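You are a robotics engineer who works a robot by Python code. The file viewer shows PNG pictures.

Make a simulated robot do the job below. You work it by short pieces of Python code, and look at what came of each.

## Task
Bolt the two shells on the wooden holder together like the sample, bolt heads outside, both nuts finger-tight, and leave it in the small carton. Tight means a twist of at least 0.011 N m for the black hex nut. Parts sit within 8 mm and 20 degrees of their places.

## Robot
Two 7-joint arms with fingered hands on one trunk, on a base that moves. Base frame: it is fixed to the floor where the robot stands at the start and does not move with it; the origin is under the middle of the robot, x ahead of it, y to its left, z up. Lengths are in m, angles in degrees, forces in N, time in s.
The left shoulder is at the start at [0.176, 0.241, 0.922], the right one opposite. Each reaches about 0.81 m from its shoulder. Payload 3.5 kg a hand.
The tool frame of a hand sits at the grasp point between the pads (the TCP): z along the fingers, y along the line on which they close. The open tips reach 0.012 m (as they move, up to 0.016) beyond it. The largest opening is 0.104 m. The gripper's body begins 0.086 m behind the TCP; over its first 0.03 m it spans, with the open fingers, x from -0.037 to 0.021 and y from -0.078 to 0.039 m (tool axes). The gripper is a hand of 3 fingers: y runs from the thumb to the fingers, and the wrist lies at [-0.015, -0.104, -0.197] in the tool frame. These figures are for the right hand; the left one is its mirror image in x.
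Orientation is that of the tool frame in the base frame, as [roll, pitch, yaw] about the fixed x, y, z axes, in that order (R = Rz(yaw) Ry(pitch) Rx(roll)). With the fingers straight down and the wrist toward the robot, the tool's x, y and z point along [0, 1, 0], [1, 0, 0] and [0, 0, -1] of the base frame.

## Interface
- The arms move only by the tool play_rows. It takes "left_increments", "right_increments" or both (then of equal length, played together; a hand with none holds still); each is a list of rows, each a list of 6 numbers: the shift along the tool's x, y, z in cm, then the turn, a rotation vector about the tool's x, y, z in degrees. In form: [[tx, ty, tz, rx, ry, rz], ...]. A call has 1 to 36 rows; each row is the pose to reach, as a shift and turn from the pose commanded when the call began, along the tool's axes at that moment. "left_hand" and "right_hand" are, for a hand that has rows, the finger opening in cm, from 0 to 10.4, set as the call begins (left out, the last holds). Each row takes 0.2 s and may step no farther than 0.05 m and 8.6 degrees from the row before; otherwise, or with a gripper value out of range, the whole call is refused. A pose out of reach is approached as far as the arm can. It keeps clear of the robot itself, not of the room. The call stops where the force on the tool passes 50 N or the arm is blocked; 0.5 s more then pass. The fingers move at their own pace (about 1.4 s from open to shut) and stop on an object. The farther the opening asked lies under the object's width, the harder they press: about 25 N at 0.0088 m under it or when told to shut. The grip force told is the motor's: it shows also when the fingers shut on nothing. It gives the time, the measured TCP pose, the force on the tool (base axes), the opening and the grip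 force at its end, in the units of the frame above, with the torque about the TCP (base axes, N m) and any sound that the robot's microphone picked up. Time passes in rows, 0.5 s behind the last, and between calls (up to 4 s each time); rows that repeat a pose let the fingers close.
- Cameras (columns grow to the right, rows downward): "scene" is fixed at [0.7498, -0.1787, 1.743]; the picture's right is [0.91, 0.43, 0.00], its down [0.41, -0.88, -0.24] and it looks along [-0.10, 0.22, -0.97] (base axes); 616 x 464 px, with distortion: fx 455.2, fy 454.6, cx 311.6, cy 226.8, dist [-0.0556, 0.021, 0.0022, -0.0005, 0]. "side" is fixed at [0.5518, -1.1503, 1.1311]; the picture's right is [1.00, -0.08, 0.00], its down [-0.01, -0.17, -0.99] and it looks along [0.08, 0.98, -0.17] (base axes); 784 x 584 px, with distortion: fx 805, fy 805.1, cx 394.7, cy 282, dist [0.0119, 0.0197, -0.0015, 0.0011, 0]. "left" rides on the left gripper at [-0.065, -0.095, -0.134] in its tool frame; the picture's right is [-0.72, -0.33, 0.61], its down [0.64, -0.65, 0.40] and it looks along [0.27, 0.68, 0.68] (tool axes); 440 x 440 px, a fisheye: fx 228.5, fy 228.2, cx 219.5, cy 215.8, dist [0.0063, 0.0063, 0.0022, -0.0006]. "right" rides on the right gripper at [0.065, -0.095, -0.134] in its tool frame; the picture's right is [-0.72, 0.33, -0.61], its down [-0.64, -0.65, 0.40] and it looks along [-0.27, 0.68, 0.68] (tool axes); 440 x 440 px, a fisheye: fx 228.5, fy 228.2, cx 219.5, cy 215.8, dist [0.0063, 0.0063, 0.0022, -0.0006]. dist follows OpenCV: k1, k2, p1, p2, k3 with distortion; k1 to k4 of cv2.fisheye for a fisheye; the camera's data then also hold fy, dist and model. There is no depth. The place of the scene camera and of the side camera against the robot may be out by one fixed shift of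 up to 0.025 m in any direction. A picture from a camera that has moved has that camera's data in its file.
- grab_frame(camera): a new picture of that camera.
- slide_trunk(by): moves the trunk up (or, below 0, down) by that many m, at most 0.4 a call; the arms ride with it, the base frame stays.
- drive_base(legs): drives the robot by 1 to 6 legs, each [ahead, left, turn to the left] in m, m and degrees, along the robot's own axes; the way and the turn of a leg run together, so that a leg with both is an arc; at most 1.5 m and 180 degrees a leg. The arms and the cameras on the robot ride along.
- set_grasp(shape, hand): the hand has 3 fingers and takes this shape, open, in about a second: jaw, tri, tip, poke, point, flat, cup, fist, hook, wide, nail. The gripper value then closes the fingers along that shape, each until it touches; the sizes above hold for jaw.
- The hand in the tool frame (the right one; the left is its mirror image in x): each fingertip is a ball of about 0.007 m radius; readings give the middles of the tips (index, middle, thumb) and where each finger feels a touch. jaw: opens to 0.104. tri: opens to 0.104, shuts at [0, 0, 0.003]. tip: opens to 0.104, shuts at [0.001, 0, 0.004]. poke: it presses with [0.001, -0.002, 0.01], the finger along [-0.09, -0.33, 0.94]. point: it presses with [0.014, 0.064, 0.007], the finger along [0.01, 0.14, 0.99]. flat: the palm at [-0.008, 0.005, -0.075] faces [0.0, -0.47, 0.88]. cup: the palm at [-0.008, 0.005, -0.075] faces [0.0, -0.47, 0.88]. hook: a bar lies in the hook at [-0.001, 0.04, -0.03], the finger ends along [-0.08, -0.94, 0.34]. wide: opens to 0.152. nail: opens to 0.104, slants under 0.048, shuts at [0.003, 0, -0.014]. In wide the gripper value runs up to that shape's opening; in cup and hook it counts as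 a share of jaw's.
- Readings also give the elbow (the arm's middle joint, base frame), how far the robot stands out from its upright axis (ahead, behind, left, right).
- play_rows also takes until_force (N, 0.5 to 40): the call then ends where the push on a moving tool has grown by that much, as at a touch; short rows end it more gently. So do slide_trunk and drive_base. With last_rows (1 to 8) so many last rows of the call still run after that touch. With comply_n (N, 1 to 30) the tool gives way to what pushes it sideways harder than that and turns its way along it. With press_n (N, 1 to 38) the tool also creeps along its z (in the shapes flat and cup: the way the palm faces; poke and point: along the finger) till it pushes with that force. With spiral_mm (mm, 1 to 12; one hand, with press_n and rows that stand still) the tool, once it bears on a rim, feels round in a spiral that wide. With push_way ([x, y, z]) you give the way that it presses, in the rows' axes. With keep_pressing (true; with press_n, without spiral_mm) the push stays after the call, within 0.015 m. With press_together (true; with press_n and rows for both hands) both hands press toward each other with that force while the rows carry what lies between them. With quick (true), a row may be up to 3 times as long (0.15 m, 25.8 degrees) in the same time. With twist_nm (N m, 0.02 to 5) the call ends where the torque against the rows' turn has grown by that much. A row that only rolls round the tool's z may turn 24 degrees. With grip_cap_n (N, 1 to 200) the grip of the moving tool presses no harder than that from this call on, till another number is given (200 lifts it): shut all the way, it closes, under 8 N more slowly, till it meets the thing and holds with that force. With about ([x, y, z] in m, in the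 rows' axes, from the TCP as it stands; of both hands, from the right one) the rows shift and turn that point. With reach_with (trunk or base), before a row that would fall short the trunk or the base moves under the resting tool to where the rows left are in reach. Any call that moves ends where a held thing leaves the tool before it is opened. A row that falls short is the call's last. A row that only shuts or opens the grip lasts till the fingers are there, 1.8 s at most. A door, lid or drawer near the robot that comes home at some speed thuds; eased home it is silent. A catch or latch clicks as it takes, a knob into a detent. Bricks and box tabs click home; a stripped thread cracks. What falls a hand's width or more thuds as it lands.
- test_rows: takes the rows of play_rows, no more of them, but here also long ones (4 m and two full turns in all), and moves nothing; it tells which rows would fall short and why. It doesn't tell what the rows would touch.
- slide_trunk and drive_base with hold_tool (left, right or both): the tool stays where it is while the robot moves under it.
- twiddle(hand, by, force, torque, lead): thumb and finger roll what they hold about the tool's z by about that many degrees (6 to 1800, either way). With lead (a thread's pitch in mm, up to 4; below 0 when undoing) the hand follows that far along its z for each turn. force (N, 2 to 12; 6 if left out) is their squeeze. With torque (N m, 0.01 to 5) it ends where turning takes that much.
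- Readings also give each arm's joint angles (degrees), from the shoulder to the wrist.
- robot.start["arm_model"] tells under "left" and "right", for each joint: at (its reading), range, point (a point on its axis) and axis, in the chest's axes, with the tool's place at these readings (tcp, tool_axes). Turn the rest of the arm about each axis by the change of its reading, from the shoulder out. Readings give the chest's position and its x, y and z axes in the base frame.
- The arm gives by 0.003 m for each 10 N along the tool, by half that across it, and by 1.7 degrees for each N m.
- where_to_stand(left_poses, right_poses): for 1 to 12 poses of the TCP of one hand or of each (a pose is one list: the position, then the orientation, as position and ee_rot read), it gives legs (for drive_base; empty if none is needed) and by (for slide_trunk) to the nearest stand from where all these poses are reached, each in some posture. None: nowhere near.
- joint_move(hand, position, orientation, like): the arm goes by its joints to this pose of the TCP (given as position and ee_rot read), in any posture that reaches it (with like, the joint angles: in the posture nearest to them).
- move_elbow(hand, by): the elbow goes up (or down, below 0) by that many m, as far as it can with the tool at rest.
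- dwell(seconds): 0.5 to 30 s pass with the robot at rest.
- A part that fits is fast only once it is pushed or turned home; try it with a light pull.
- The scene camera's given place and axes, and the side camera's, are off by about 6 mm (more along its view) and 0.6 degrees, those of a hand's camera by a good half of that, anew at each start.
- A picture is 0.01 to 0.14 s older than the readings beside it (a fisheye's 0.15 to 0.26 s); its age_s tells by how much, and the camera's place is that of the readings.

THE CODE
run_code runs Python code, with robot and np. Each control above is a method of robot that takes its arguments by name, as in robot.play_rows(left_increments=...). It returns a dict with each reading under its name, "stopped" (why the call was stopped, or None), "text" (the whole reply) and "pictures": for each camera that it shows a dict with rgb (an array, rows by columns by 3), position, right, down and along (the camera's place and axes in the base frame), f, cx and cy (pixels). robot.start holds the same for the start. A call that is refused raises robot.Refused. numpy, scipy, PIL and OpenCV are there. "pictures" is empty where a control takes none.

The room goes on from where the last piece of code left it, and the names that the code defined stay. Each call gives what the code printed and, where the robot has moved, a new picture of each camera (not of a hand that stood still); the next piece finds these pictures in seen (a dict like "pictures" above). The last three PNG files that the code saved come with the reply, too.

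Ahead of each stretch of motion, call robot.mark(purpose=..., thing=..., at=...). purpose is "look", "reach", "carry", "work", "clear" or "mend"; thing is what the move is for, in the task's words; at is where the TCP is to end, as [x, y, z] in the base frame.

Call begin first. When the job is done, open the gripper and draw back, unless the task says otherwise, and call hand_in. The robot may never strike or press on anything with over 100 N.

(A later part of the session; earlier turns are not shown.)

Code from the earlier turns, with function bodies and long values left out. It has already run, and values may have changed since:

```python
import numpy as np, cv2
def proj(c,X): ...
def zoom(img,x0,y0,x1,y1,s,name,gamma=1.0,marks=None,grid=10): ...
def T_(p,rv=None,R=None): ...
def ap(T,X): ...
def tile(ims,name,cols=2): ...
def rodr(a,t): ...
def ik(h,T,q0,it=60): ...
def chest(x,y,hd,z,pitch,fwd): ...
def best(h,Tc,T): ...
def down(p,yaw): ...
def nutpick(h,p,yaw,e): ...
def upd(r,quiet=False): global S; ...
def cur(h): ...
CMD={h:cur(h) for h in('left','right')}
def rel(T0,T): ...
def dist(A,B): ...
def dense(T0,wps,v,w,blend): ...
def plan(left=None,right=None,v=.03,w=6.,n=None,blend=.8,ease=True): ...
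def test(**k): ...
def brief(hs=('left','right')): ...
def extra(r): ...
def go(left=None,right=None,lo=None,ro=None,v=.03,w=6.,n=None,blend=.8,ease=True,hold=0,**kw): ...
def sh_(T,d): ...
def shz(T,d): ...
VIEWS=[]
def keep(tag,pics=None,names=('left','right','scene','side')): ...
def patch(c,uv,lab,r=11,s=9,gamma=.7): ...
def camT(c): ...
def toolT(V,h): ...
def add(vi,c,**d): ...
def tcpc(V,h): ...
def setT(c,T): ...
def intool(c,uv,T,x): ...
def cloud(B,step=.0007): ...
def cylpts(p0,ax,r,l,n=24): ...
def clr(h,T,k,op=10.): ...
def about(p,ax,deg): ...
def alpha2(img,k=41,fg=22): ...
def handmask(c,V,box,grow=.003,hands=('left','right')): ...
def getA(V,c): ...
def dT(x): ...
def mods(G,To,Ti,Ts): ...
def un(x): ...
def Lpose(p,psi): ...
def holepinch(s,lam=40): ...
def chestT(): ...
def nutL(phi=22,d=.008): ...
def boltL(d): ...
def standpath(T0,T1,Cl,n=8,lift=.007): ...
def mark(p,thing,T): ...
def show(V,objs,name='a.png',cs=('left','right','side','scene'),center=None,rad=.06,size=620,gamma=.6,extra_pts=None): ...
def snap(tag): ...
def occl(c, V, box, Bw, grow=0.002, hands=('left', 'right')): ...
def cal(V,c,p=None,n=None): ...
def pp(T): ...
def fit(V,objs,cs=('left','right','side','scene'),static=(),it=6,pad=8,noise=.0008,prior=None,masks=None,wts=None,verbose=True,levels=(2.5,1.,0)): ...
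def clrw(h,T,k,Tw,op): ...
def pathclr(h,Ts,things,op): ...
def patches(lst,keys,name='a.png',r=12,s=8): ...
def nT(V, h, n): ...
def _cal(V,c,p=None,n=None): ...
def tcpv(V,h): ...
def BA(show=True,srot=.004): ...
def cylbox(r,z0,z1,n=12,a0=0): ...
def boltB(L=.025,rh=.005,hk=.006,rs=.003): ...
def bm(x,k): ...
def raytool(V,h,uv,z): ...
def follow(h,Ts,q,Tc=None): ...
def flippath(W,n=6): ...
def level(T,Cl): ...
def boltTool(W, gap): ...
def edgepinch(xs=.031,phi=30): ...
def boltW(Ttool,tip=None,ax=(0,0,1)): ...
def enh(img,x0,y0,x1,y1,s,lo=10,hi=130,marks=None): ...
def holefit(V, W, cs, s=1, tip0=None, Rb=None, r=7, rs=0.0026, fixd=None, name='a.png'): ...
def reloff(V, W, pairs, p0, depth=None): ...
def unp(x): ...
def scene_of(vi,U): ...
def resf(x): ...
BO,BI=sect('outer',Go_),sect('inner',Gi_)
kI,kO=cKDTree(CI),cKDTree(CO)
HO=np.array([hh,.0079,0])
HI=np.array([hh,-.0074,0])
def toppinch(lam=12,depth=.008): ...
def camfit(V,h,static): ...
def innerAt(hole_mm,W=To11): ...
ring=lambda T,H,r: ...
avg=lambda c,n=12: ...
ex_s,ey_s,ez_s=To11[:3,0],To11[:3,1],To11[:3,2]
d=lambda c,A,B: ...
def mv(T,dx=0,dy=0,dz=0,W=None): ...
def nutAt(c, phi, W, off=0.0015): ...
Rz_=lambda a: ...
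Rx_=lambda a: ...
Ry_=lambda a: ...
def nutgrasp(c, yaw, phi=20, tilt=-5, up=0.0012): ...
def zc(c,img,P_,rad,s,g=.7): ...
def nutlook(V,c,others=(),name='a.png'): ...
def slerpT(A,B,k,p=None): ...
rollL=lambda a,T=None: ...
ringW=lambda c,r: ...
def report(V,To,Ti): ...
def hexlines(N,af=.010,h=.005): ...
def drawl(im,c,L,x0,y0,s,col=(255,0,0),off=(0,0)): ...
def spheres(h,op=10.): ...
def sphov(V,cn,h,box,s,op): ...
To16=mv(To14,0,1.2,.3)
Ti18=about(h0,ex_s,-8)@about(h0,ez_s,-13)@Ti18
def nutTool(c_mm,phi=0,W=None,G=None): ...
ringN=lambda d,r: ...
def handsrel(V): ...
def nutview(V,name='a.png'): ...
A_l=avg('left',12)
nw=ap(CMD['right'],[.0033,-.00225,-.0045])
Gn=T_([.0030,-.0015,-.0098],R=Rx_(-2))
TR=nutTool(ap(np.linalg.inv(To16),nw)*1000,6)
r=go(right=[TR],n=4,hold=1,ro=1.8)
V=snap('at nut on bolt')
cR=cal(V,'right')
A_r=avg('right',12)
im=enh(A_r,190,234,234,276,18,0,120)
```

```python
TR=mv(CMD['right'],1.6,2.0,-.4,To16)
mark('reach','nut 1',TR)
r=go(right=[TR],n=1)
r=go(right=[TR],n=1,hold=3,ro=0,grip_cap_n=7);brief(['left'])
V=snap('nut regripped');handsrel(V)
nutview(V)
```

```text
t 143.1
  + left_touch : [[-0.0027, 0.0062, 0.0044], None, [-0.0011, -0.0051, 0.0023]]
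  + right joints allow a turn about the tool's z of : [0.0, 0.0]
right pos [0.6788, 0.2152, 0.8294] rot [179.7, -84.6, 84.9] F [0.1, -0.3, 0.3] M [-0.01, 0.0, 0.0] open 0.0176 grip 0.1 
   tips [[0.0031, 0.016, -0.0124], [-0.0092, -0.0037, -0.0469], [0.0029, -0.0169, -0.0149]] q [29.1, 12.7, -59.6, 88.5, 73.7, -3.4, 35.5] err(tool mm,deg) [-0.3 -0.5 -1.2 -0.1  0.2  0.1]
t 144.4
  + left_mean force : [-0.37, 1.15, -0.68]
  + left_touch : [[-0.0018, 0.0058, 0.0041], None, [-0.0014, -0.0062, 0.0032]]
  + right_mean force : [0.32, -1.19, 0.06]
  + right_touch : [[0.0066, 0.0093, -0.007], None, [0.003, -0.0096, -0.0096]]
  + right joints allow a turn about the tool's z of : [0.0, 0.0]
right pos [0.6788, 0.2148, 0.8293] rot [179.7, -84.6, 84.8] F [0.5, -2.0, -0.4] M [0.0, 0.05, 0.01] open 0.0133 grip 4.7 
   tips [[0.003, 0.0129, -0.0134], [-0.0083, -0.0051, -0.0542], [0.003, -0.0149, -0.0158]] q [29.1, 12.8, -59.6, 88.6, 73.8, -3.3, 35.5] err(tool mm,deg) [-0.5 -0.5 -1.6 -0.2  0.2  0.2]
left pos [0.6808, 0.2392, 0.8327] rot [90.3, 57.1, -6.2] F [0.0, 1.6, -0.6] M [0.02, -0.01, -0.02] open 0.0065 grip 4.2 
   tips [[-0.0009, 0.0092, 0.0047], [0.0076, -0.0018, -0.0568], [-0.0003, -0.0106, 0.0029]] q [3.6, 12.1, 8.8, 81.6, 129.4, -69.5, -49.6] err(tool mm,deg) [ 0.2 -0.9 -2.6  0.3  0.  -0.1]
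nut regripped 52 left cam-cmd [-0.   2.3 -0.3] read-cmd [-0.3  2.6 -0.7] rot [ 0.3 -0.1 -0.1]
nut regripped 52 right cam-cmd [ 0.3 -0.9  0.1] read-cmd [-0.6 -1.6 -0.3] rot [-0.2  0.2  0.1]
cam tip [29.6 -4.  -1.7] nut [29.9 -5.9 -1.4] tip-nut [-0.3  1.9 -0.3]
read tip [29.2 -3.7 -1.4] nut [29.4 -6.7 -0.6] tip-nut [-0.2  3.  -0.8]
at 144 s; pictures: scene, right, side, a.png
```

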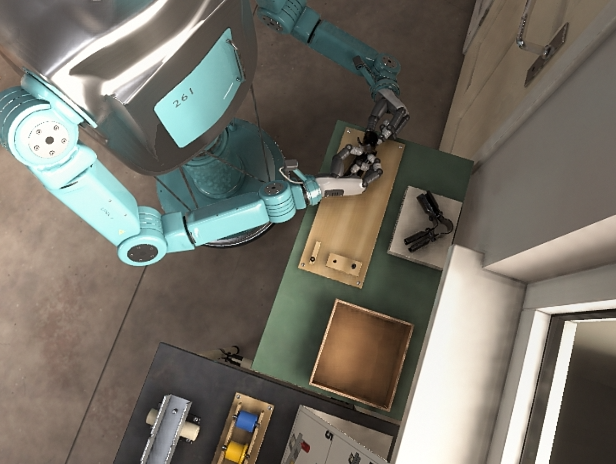

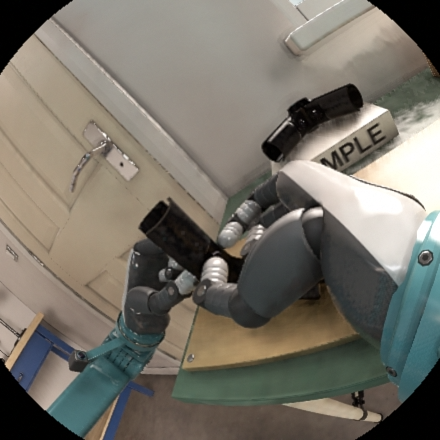

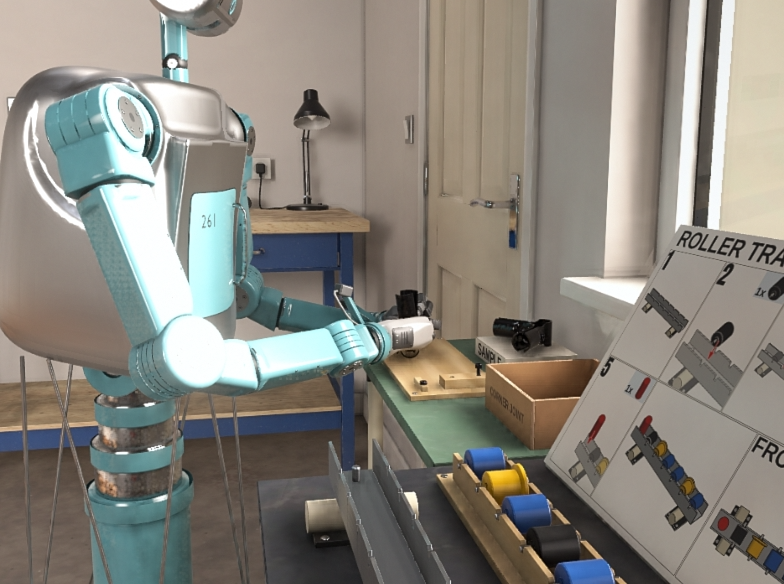

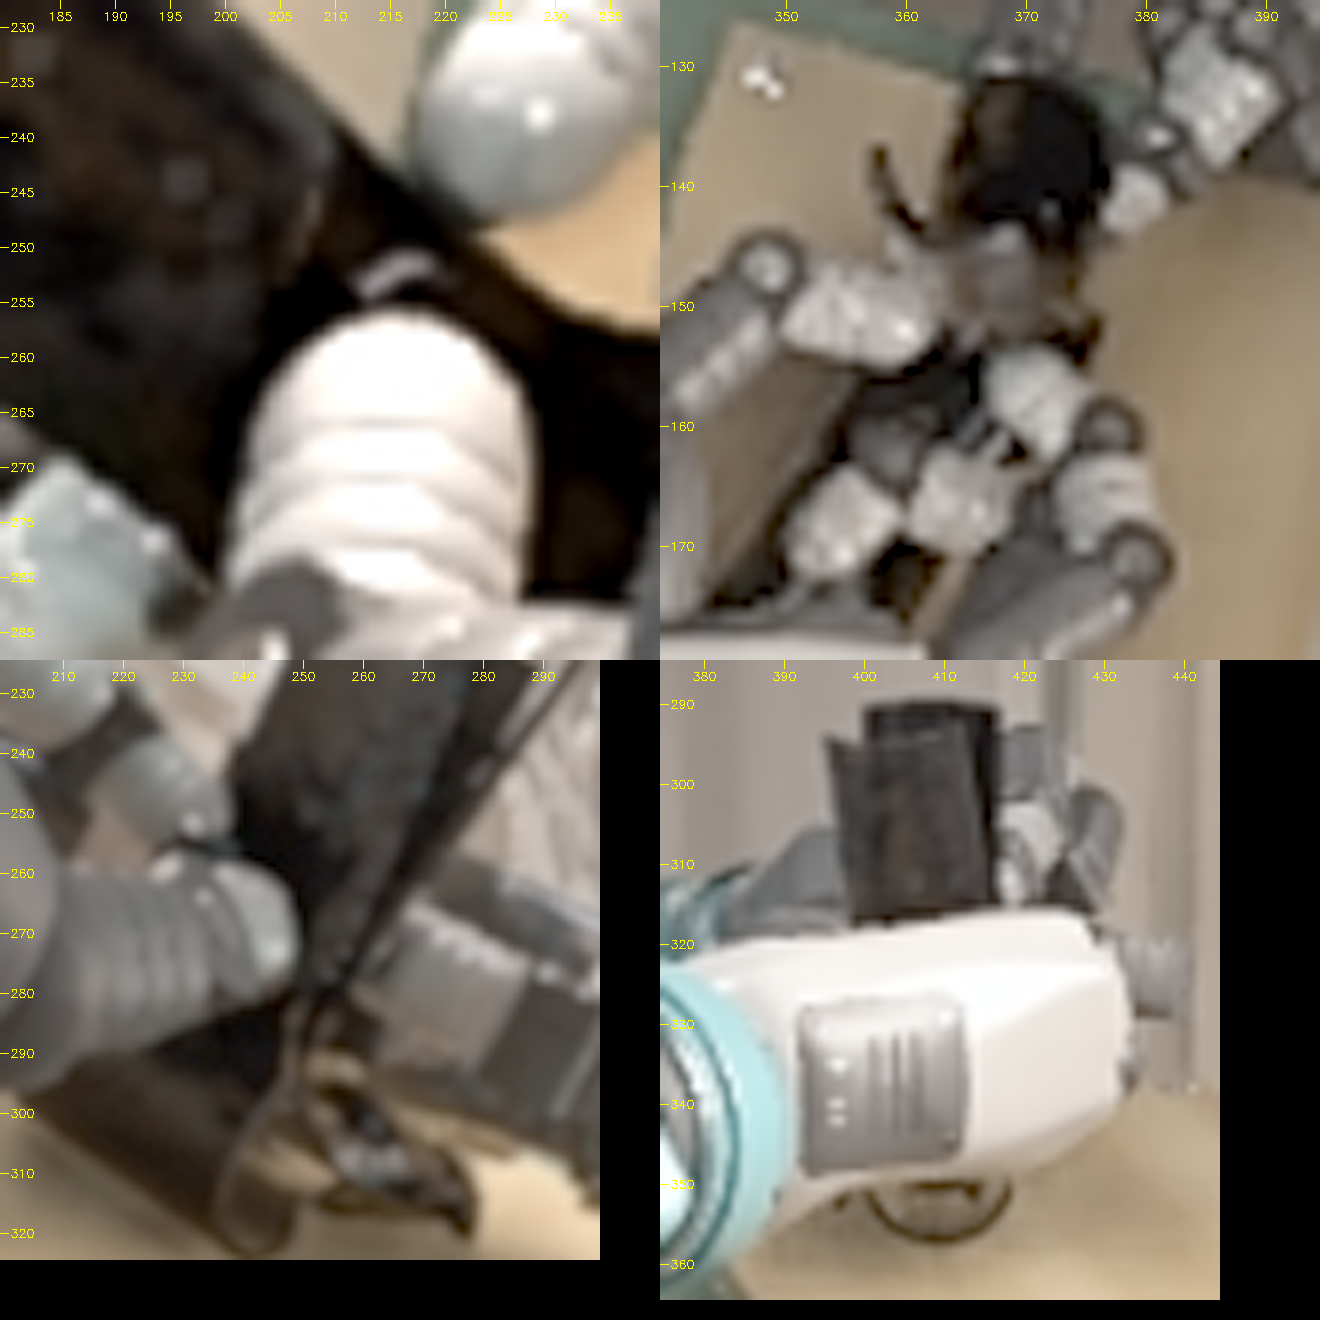

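```python
T0=CMD['right'].copy()
seq=[mv(T0,0,-2,0,To16),mv(T0,0,-4.2,.8,To16),mv(T0,-.2,-4,2.2,To16),mv(T0,-.3,-2,2.2,To16),mv(T0,-.3,-1,2.2,To16)]
mark('mend','nut 1',seq[-1])
r=upd(robot.play_rows(right_increments=[rel(T0,T) for T in seq],right_hand=1.35),True);CMD['right']=seq[-1];extra(r);brief(['right'])
V=snap('centred');handsrel(V)
cR=cal(V,'right');A_r=avg('right',12)
im=enh(A_r,190,234,234,276,18,0,120);drawl(im,cR,hexlines(tcpc(V,'right')@Gn),190,234,18)
tile([im,zoom(avg('scene',8),345,130,385,175,16,None,.55)],'a.png')
```

```text
+ left_touch : [[-0.0025, 0.0059, 0.0049], None, [-0.0011, -0.0066, 0.0028]]
  + right_touch : [[0.0069, 0.0118, -0.0075], None, None]
  + right joints allow a turn about the tool's z of : [0.0, 0.0]
right pos [0.677, 0.2152, 0.8283] rot [179.7, -84.6, 84.9] F [-0.6, -0.1, -0.8] M [0.0, -0.01, -0.03] open 0.0138 grip 0.1 
   tips [[0.0019, 0.0138, -0.0138], [-0.0095, -0.0038, -0.0485], [0.0033, -0.0143, -0.0147]] q [28.6, 12.8, -59.2, 88.9, 73.4, -3.7, 35.5] err(tool mm,deg) [-1.1 -0.1 -0.4 -0.1  0.2  0.1]
centred 53 left cam-cmd [ 0.1  1.9 -0.3] read-cmd [-0.2  2.3 -0.7] rot [ 0.2 -0.1 -0.1]
centred 53 right cam-cmd [ 0.2 -1.2 -0.2] read-cmd [-0.1 -0.4 -1. ] rot [-0.1  0.2  0.1]
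cam tip [29.6 -4.4 -1.9] nut [29.3 -7.3  0.9] tip-nut [ 0.3  2.9 -2.7]
read tip [29.2 -4.  -1.5] nut [28.4 -6.5  1.2] tip-nut [ 0.8  2.5 -2.7]
at 146 s; pictures: scene, side, a.png
```

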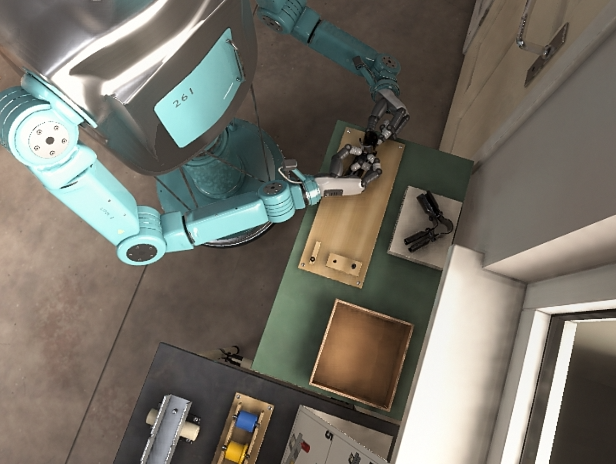

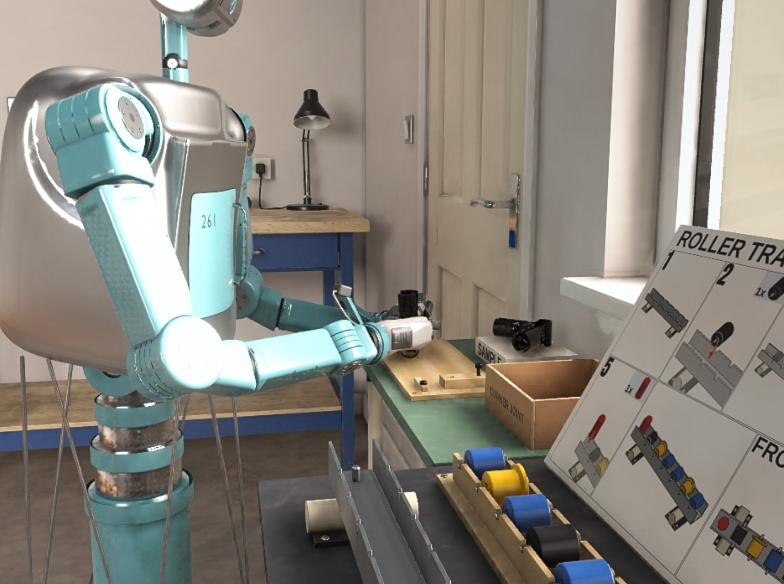

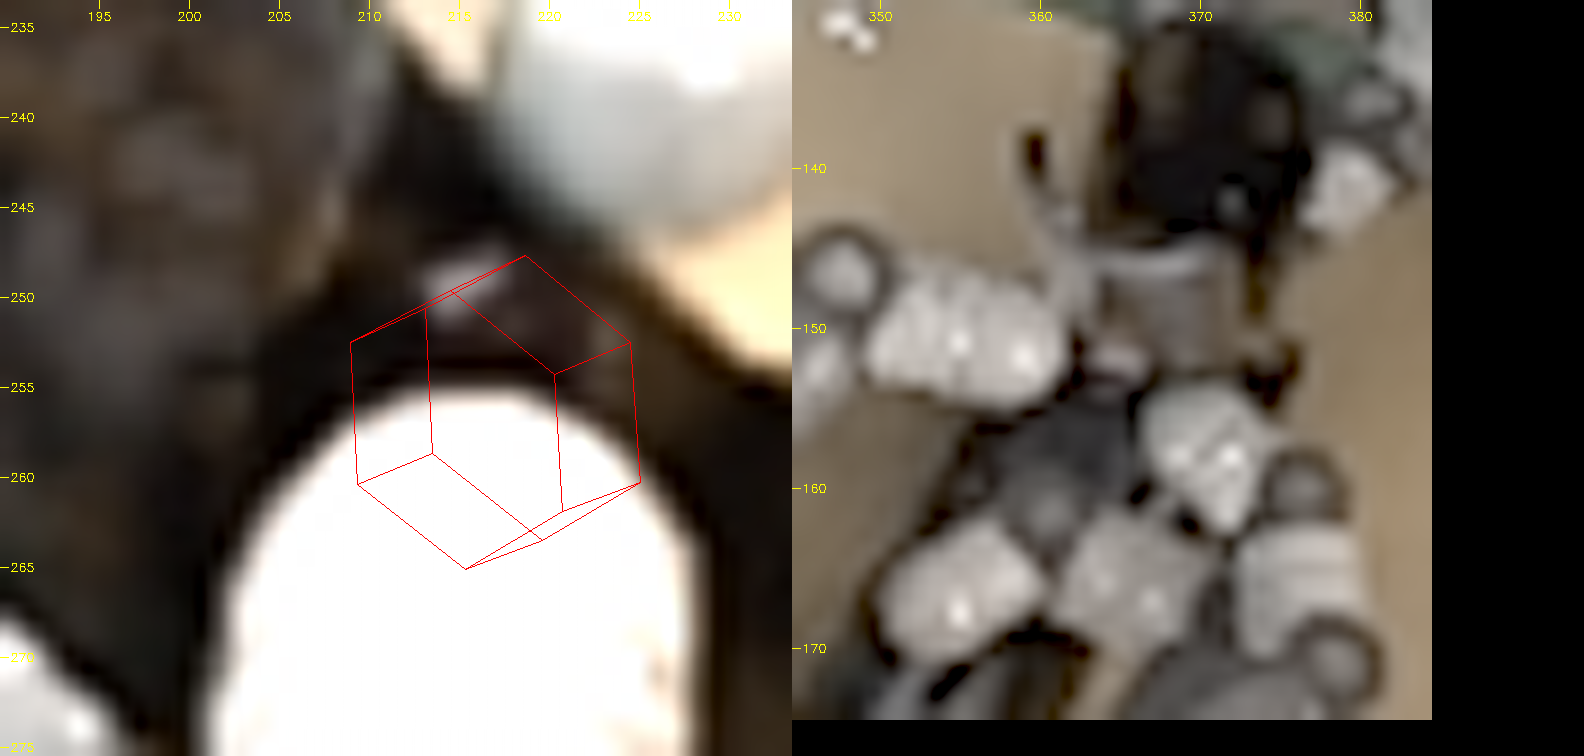

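```python
TR=mv(CMD['right'],-1.2,-.3,-.3,To16)
mark('reach','nut 1',TR)
r=go(right=[TR],n=1,hold=4,ro=0,grip_cap_n=7);brief(['left'])
V=snap('nut regripped 2');handsrel(V)
nutview(V)
```

```text
t 147.2
  + left_mean force : [0.46, 0.68, -0.41]
  + left_touch : [[-0.0029, 0.0053, 0.0041], None, [-0.0007, -0.0056, 0.0032]]
  + right_mean force : [-0.2, -0.85, 0.2]
  + right_touch : [[0.0018, 0.0041, -0.0093], None, [0.0018, -0.0065, -0.0087]]
  + right joints allow a turn about the tool's z of : [0.0, 0.0]
right pos [0.6784, 0.214, 0.8279] rot [179.7, -84.6, 84.9] F [0.6, -1.0, 0.1] M [-0.06, 0.0, 0.0] open 0.0056 grip 7.0 
   tips [[0.0029, 0.0096, -0.0147], [-0.0084, -0.0042, -0.0546], [0.003, -0.012, -0.0156]] q [29.2, 13.2, -60.1, 88.8, 74.2, -2.8, 35.5] err(tool mm,deg) [-0.3  1.2 -1.2 -0.1  0.2  0.1]
left pos [0.6809, 0.239, 0.8327] rot [90.3, 57.1, -6.2] F [0.1, 1.5, 0.4] M [0.0, -0.03, 0.0] open 0.0065 grip 4.7 
   tips [[-0.0009, 0.0092, 0.0047], [0.0076, -0.0018, -0.0568], [-0.0003, -0.0106, 0.0029]] q [3.6, 12.1, 8.7, 81.6, 129.4, -69.5, -49.6] err(tool mm,deg) [ 0.3 -0.8 -2.4  0.3  0.  -0.1]
nut regripped 2 54 left cam-cmd [ 0.2  2.  -0.2] read-cmd [-0.2  2.4 -0.7] rot [ 0.2 -0.1 -0.1]
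nut regripped 2 54 right cam-cmd [-0.2 -0.1  0.4] read-cmd [ 1.  -1.3 -0.2] rot [-0.1  0.3  0.2]
cam tip [29.7 -4.3 -2. ] nut [28.7 -6.5  1.1] tip-nut [ 1.   2.2 -3.1]
read tip [29.2 -3.9 -1.5] nut [28.  -7.6 -0.3] tip-nut [ 1.2  3.6 -1.2]
at 147 s; pictures: scene, right, side, a.png
```

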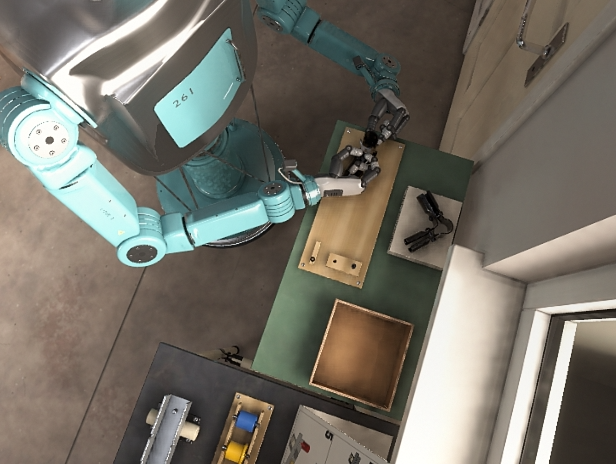

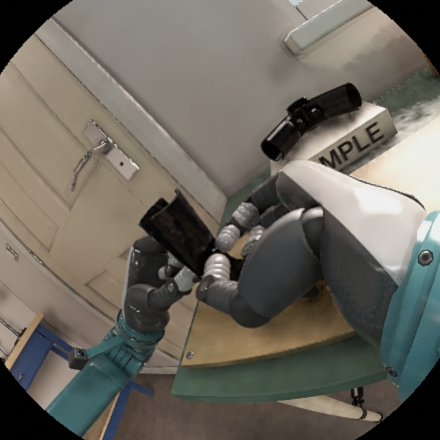

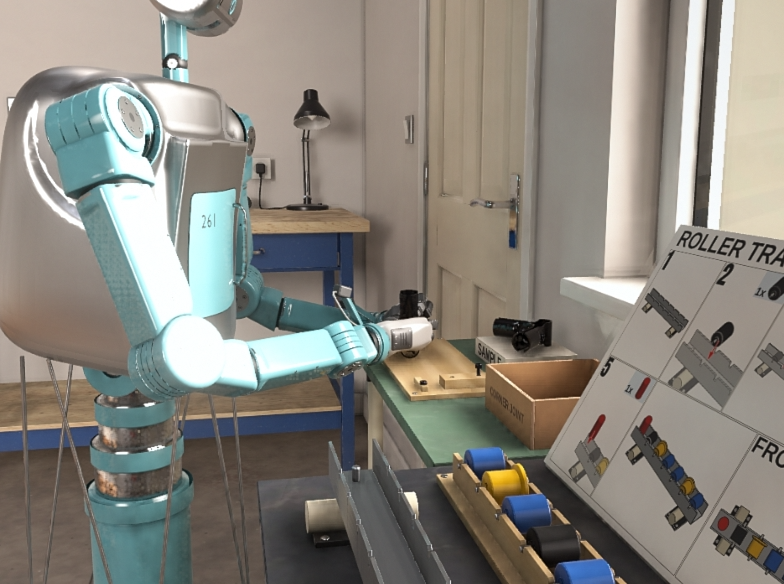

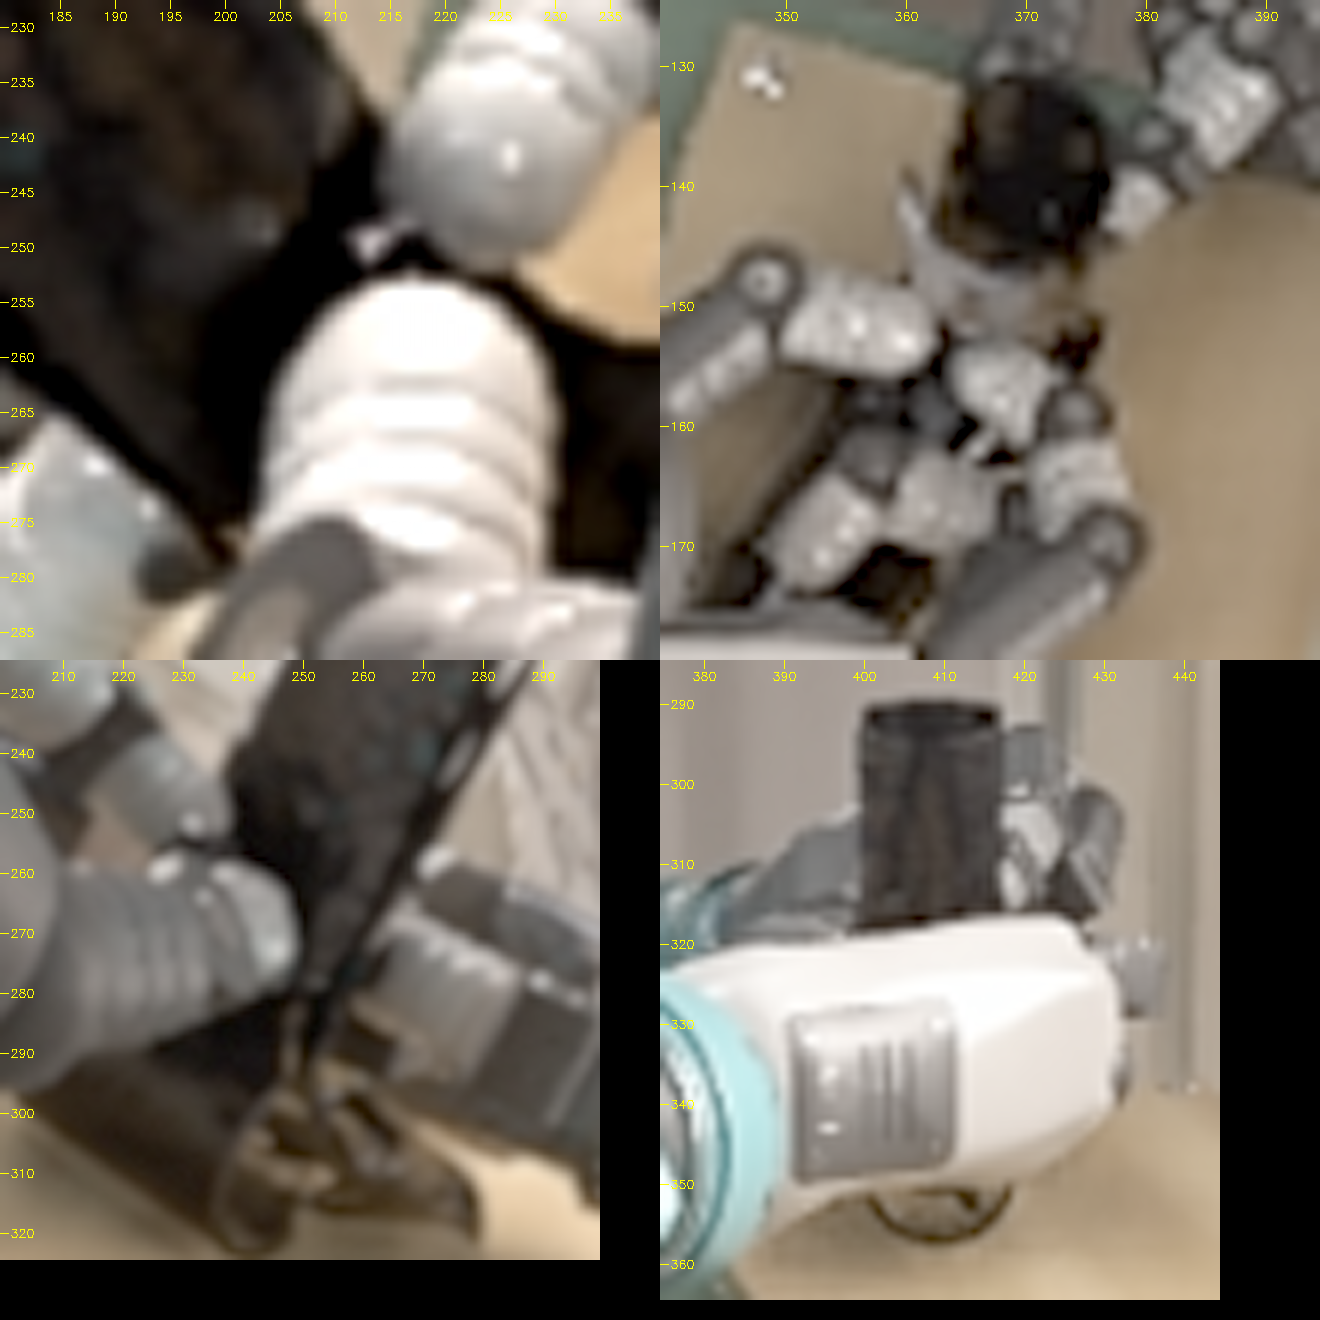

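```python
CMD['left']=shz(CMD['left'],[0,0,0])
TL=CMD['left']@T_([0,0,0],R=Rz_(-31));TL=shz(TL,[0,0,-.0008])
mark('work','bolt 1 and nut 1',TL)
seq=[CMD['left']]+[slerpT(CMD['left'],TL,k) for k in(.4,.8,1)]
r=upd(robot.play_rows(left_increments=[rel(CMD['left'],T) for T in seq],left_hand=1.4),True);CMD['left']=TL;print(r['stopped']);extra(r);brief()
V=snap('left open');handsrel(V)
tile([enh(avg('right',8),180,228,240,288,11,5,170),zoom(avg('scene',6),340,125,395,180,12,None,.55),enh(avg('left',10),210,235,270,295,11,5,150),zoom(avg('side',6),375,285,445,365,8,None,.55)],'a.png',2)
```

```text
None
  + right_touch : [[0.0022, 0.0035, -0.0075], None, [0.0018, -0.0074, -0.0085]]
  + left joints allow a turn about the tool's z of : [90.0, -190.0]
left pos [0.6813, 0.2386, 0.8337] rot [93.6, 88.2, -3.0] F [0.2, -0.4, 0.0] M [0.0, 0.01, 0.02] open 0.0154 grip 0.1 
   tips [[-0.0001, 0.0134, 0.0038], [0.0082, -0.0051, -0.0514], [-0.0001, -0.0151, 0.0033]] q [-4.7, 22.6, 1.8, 98.4, 120.0, -46.7, -11.3] err(tool mm,deg) [-0.3 -0.  -1.2  0.4  0.1 -0.2]
right pos [0.6783, 0.2144, 0.8279] rot [179.7, -84.6, 84.9] F [-0.2, -0.3, 0.7] M [0.0, 0.02, 0.01] open 0.0051 grip 7.2 
   tips [[0.0029, 0.0096, -0.0147], [-0.0085, -0.0022, -0.0586], [0.0022, -0.0114, -0.0151]] q [29.2, 13.1, -60.1, 88.7, 74.1, -2.8, 35.4] err(tool mm,deg) [-0.3  1.  -0.8 -0.1  0.2  0.1]
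left open 55 left cam-cmd [-0.5  2.1 -1. ] read-cmd [0.1 1.2 0.3] rot [ 0.3  0.1 -0.2]
left open 55 right cam-cmd [-0.3  0.3  0.6] read-cmd [ 0.9 -0.9 -0.2] rot [-0.1  0.3  0.1]
cam tip [28.6 -3.4 -1.4] nut [28.8 -6.1  1.2] tip-nut [-0.2  2.6 -2.6]
read tip [30.1 -4.2 -2. ] nut [28.  -7.2 -0.2] tip-nut [ 2.   2.9 -1.9]
at 149 s; pictures: scene, left, side, a.png
```

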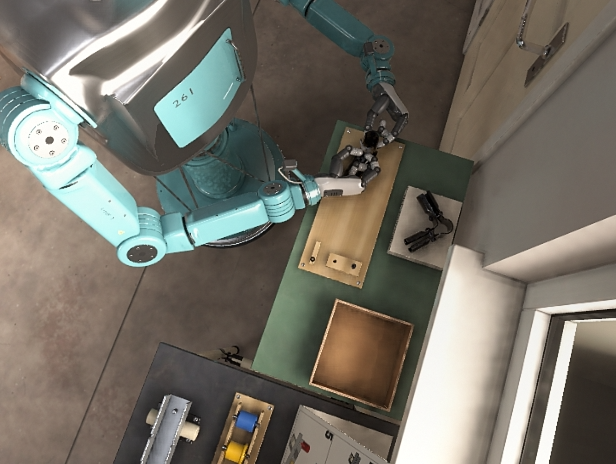

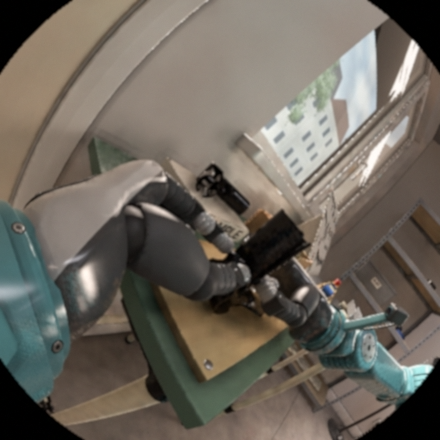

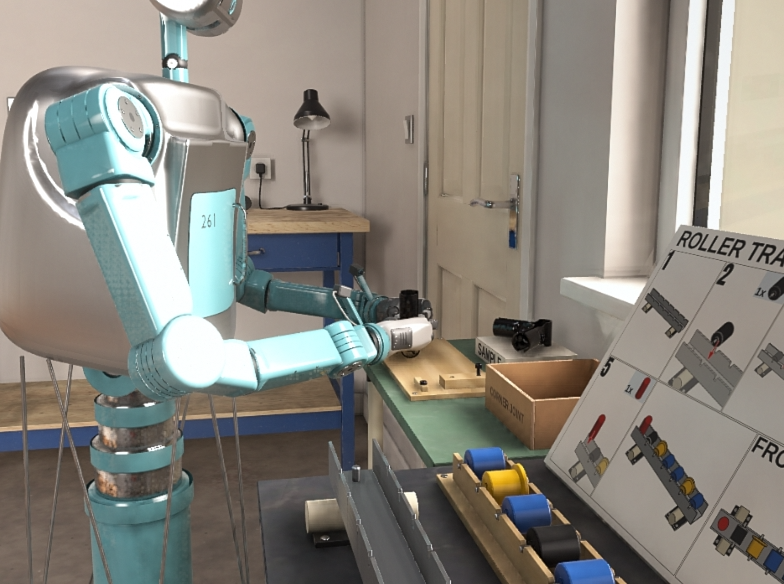

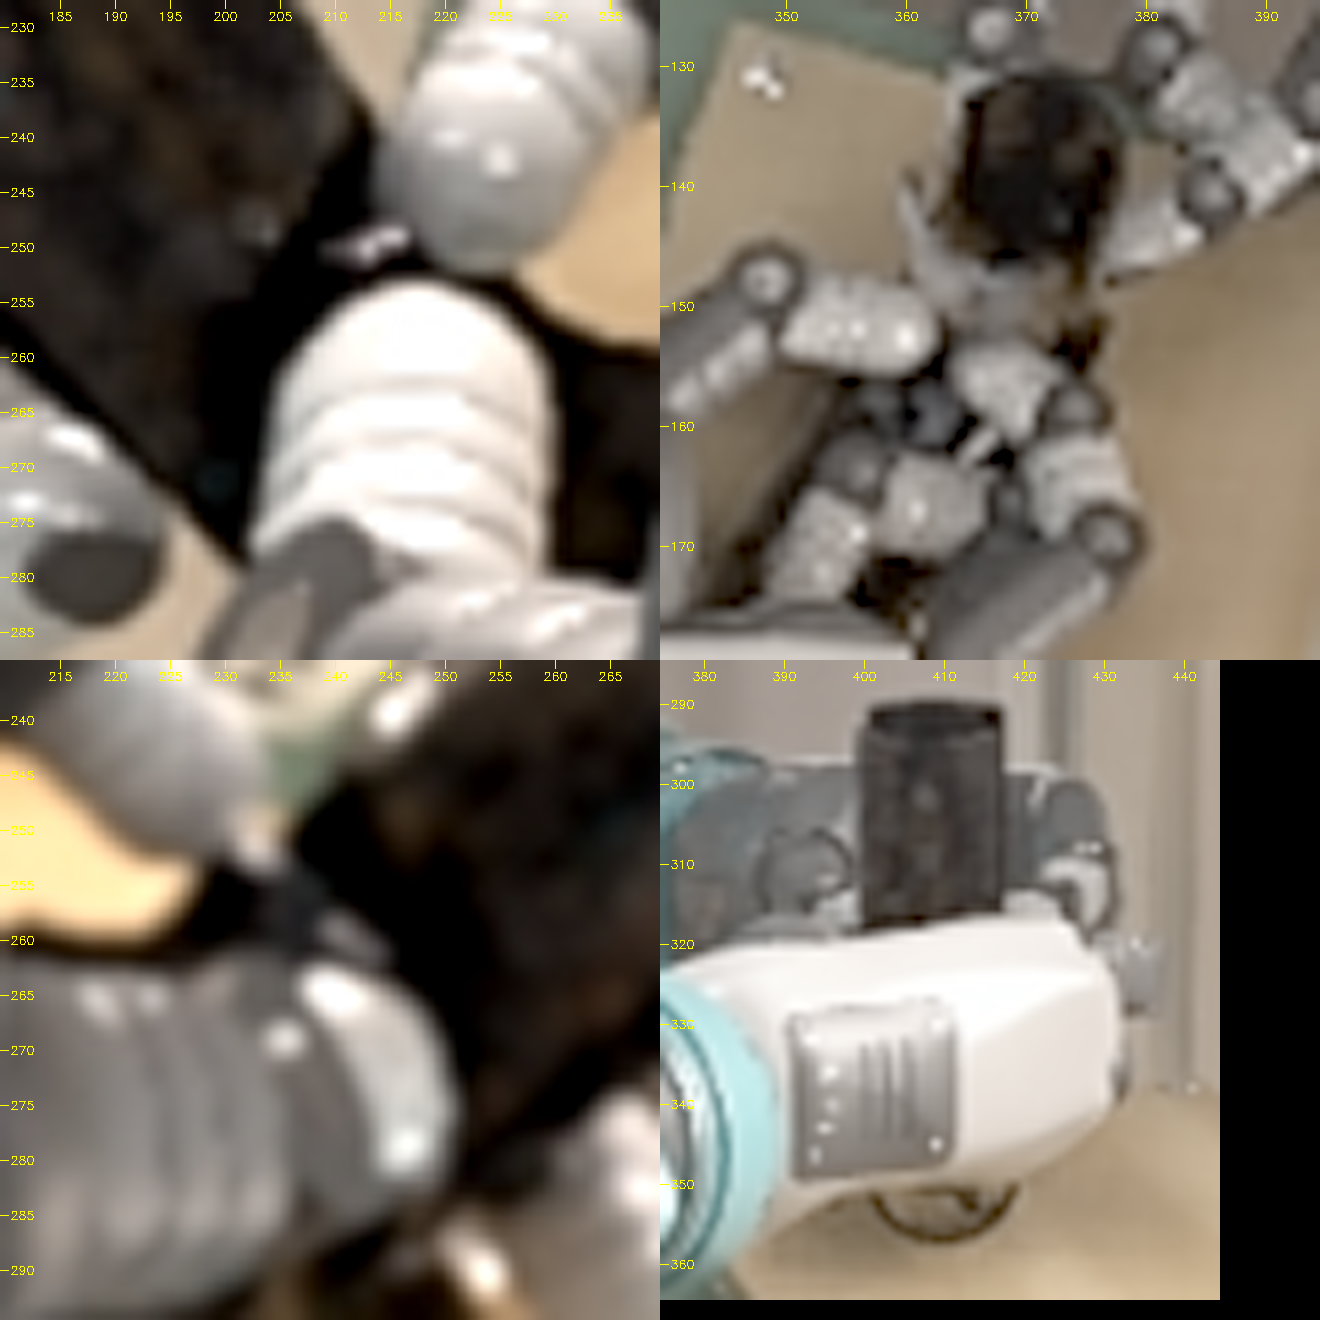

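```python
mark('work','bolt 1 and nut 1',shz(CMD['left'],[0,0,.002]))
r=upd(robot.twiddle(hand='left',by=720,force=5,lead=1.0))
V=snap('tw1');handsrel(V)
def both(name='a.png'):
    tile([enh(avg('right',8),160,215,244,299,8,5,170),zoom(avg('scene',6),340,125,395,180,12,None,.55),enh(avg('left',10),210,230,294,314,8,5,150),zoom(avg('side',6),375,285,445,365,8,None,.55)],name,2)
both()
```

```text
t: 181.3
left_position: [0.6821, 0.2365, 0.8316]
left_ee_rot: [92.4, 88.1, -4.2]
left_ft_force: [-0.6, -0.1, -0.9]
left_mean force: [-0.39, 0.16, -0.05]
left_ft_torque: [-0.01, 0.0, 0.0]
left_opening: 0.0162
left_grip_force: 0.1
left_shape: tip
left_fingertips: [[-0.0009, 0.015, 0.0039], [0.0098, -0.0028, -0.0493], [0.0019, -0.0138, 0.0027]]
left_touch: [-, -, [-0.0028, -0.0178, 0.0054]]
left_joint angles: [-4.6, 22.4, 1.7, 98.3, 119.8, -46.7, -11.5]
left_elbow: [0.3299, 0.4959, 0.8732]
right_position: [0.6784, 0.214, 0.8283]
right_ee_rot: [179.7, -84.6, 84.9]
right_ft_force: [0.8, -0.5, 0.7]
right_mean force: [0.03, 0.02, -0.11]
right_ft_torque: [0.01, 0.03, -0.01]
right_opening: 0.0001
right_grip_force: 6.7
right_shape: nail
right_fingertips: [[0.0049, 0.0041, -0.0129], [-0.0082, -0.0036, -0.0591], [0.0022, -0.0064, -0.016]]
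right_joint angles: [29.2, 13.2, -60.1, 88.8, 74.1, -2.9, 35.5]
right_elbow: [0.3505, -0.1614, 0.8683]
trunk travel left (down, up): [-0.246, 0.508]
robot x, y, heading: [0.2153, 0.16, -11.8]
stands out: [0.489, 0.24, 0.418, 0.356]
chest position: [0.2808, 0.1449, 1.1514]
chest axes: [[0.9634, -0.2027, -0.1753], [0.2059, 0.9786, -0.0001], [0.1716, -0.036, 0.9845]]
fingers rolled: 723.0
strokes: 15
tw1 56 left cam-cmd [ 0.2  0.7 -3.1] read-cmd [ 0.9 -0.9 -1.8] rot [ 0.4  0.2 -0. ]
tw1 56 right cam-cmd [-0.2 -0.   0.9] read-cmd [ 1.  -1.3  0.2] rot [-0.1  0.3  0.1]
cam tip [26.6 -4.7 -2.2] nut [29.1 -6.4  1. ] tip-nut [-2.6  1.7 -3.2]
read tip [28.  -6.2 -3.1] nut [28.4 -7.5 -0.3] tip-nut [-0.5  1.3 -2.8]
at 182 s; pictures: scene, right, side, a.png
```

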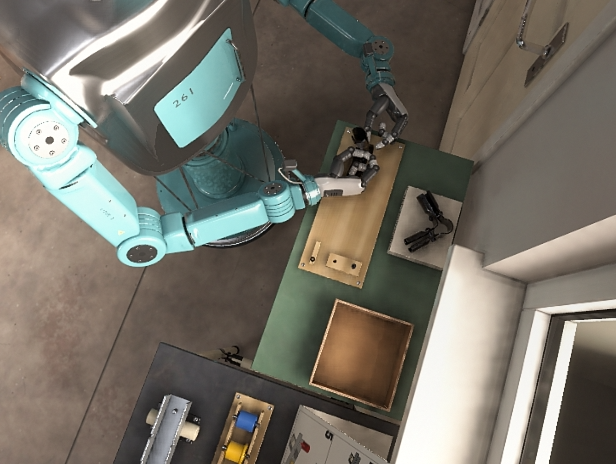

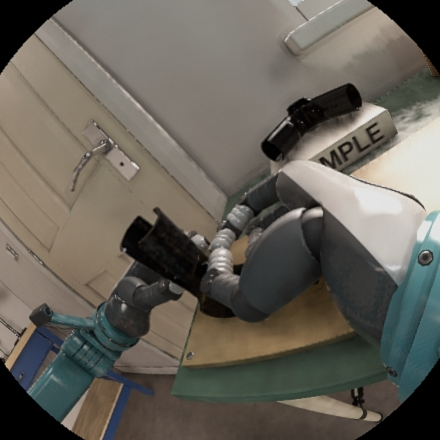

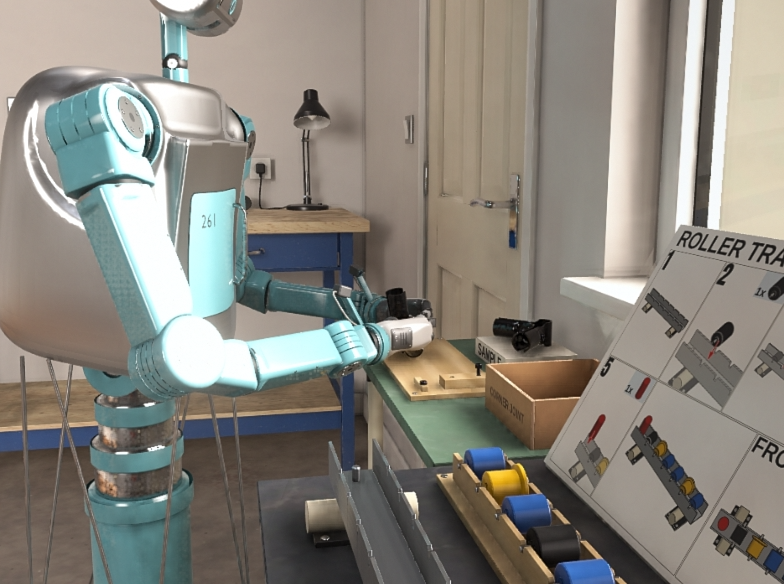

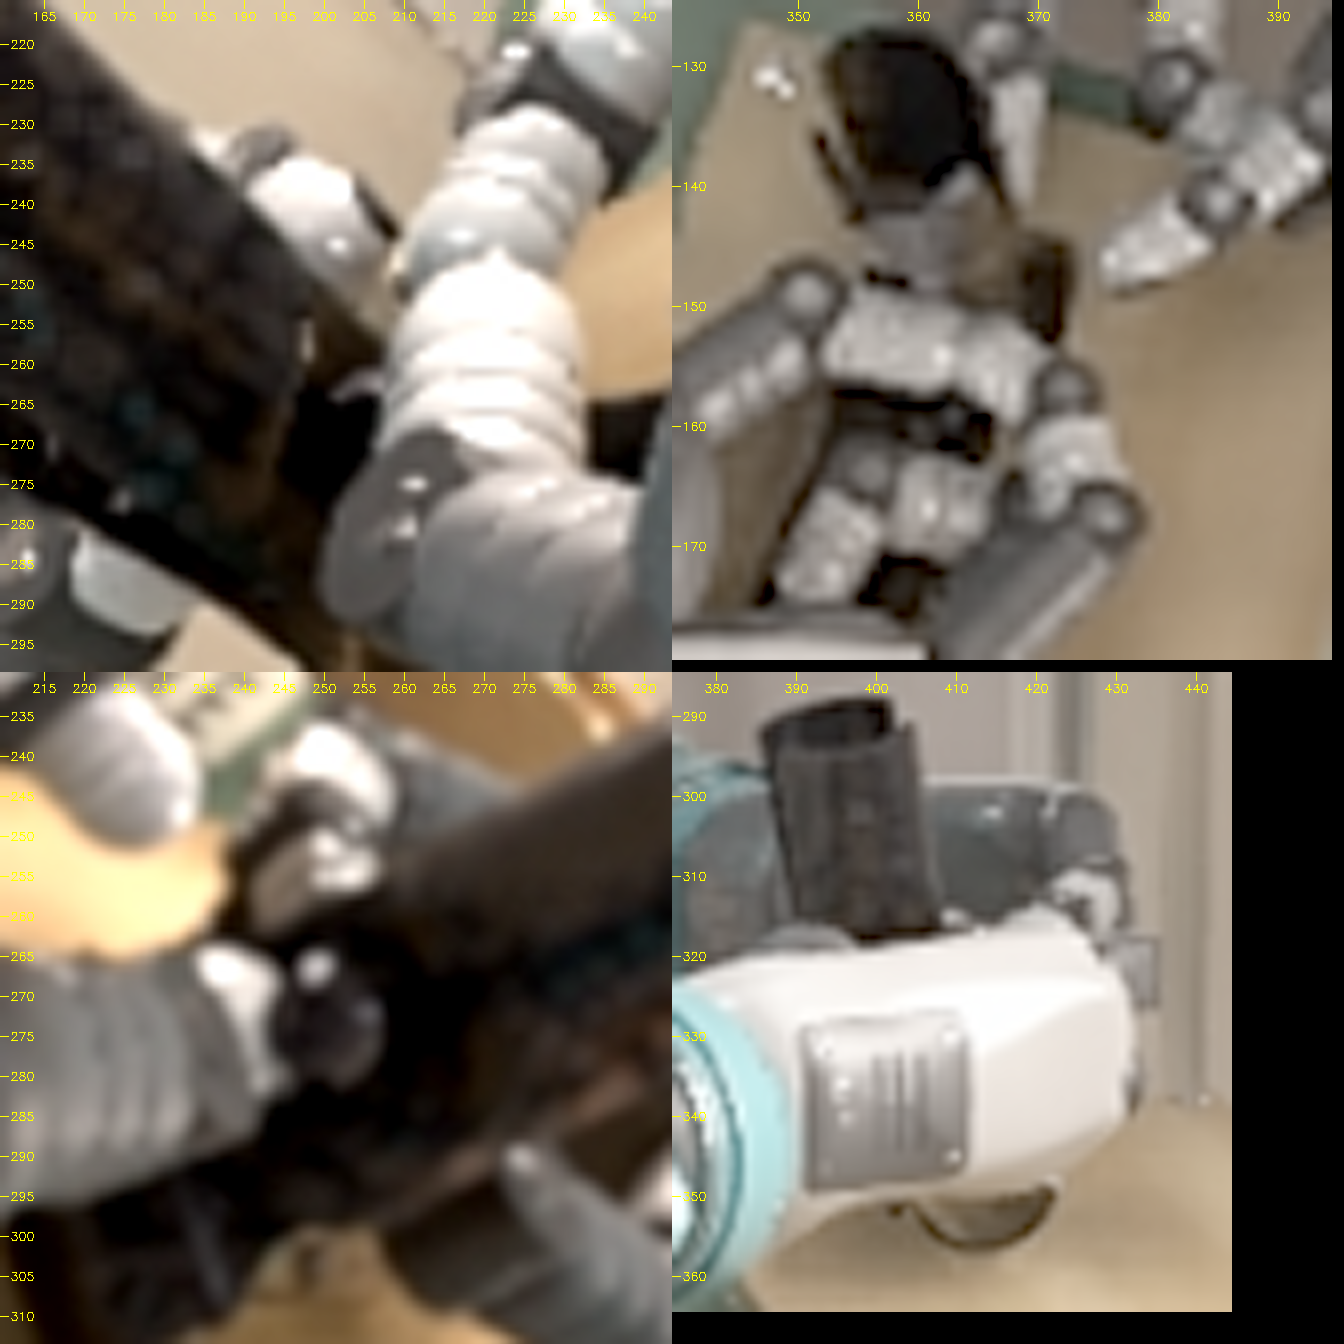

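```python
V=VIEWS[56]
A_l=avg('left',10);A_r=avg('right',10)
tile([zoom(A_l,170,190,350,350,5,None,.5),zoom(A_r,110,185,310,345,5,None,.5)],'a.png')
hg=ap(To16,[.0287,.012,.012])
Tog=To16.copy();Tog[:3,3]=hg-Tog[:3,:3]@np.array(HO);Tog=about(hg,ex_s,12)@about(hg,ey_s,-8)@Tog
h0=ap(Tog,[.0282,-.0028,0]);Tig=Tog.copy();Tig[:3,3]=h0-Tig[:3,:3]@np.array(HI);Tig=about(h0,Tog[:3,0],-5)@about(h0,Tog[:3,2],-12)@Tig
show(V,[ap(Tog,BO),ap(Tig,BI)],'b.png',rad=.08)
```

```text
at 182 s; pictures: a.png, b.png
```

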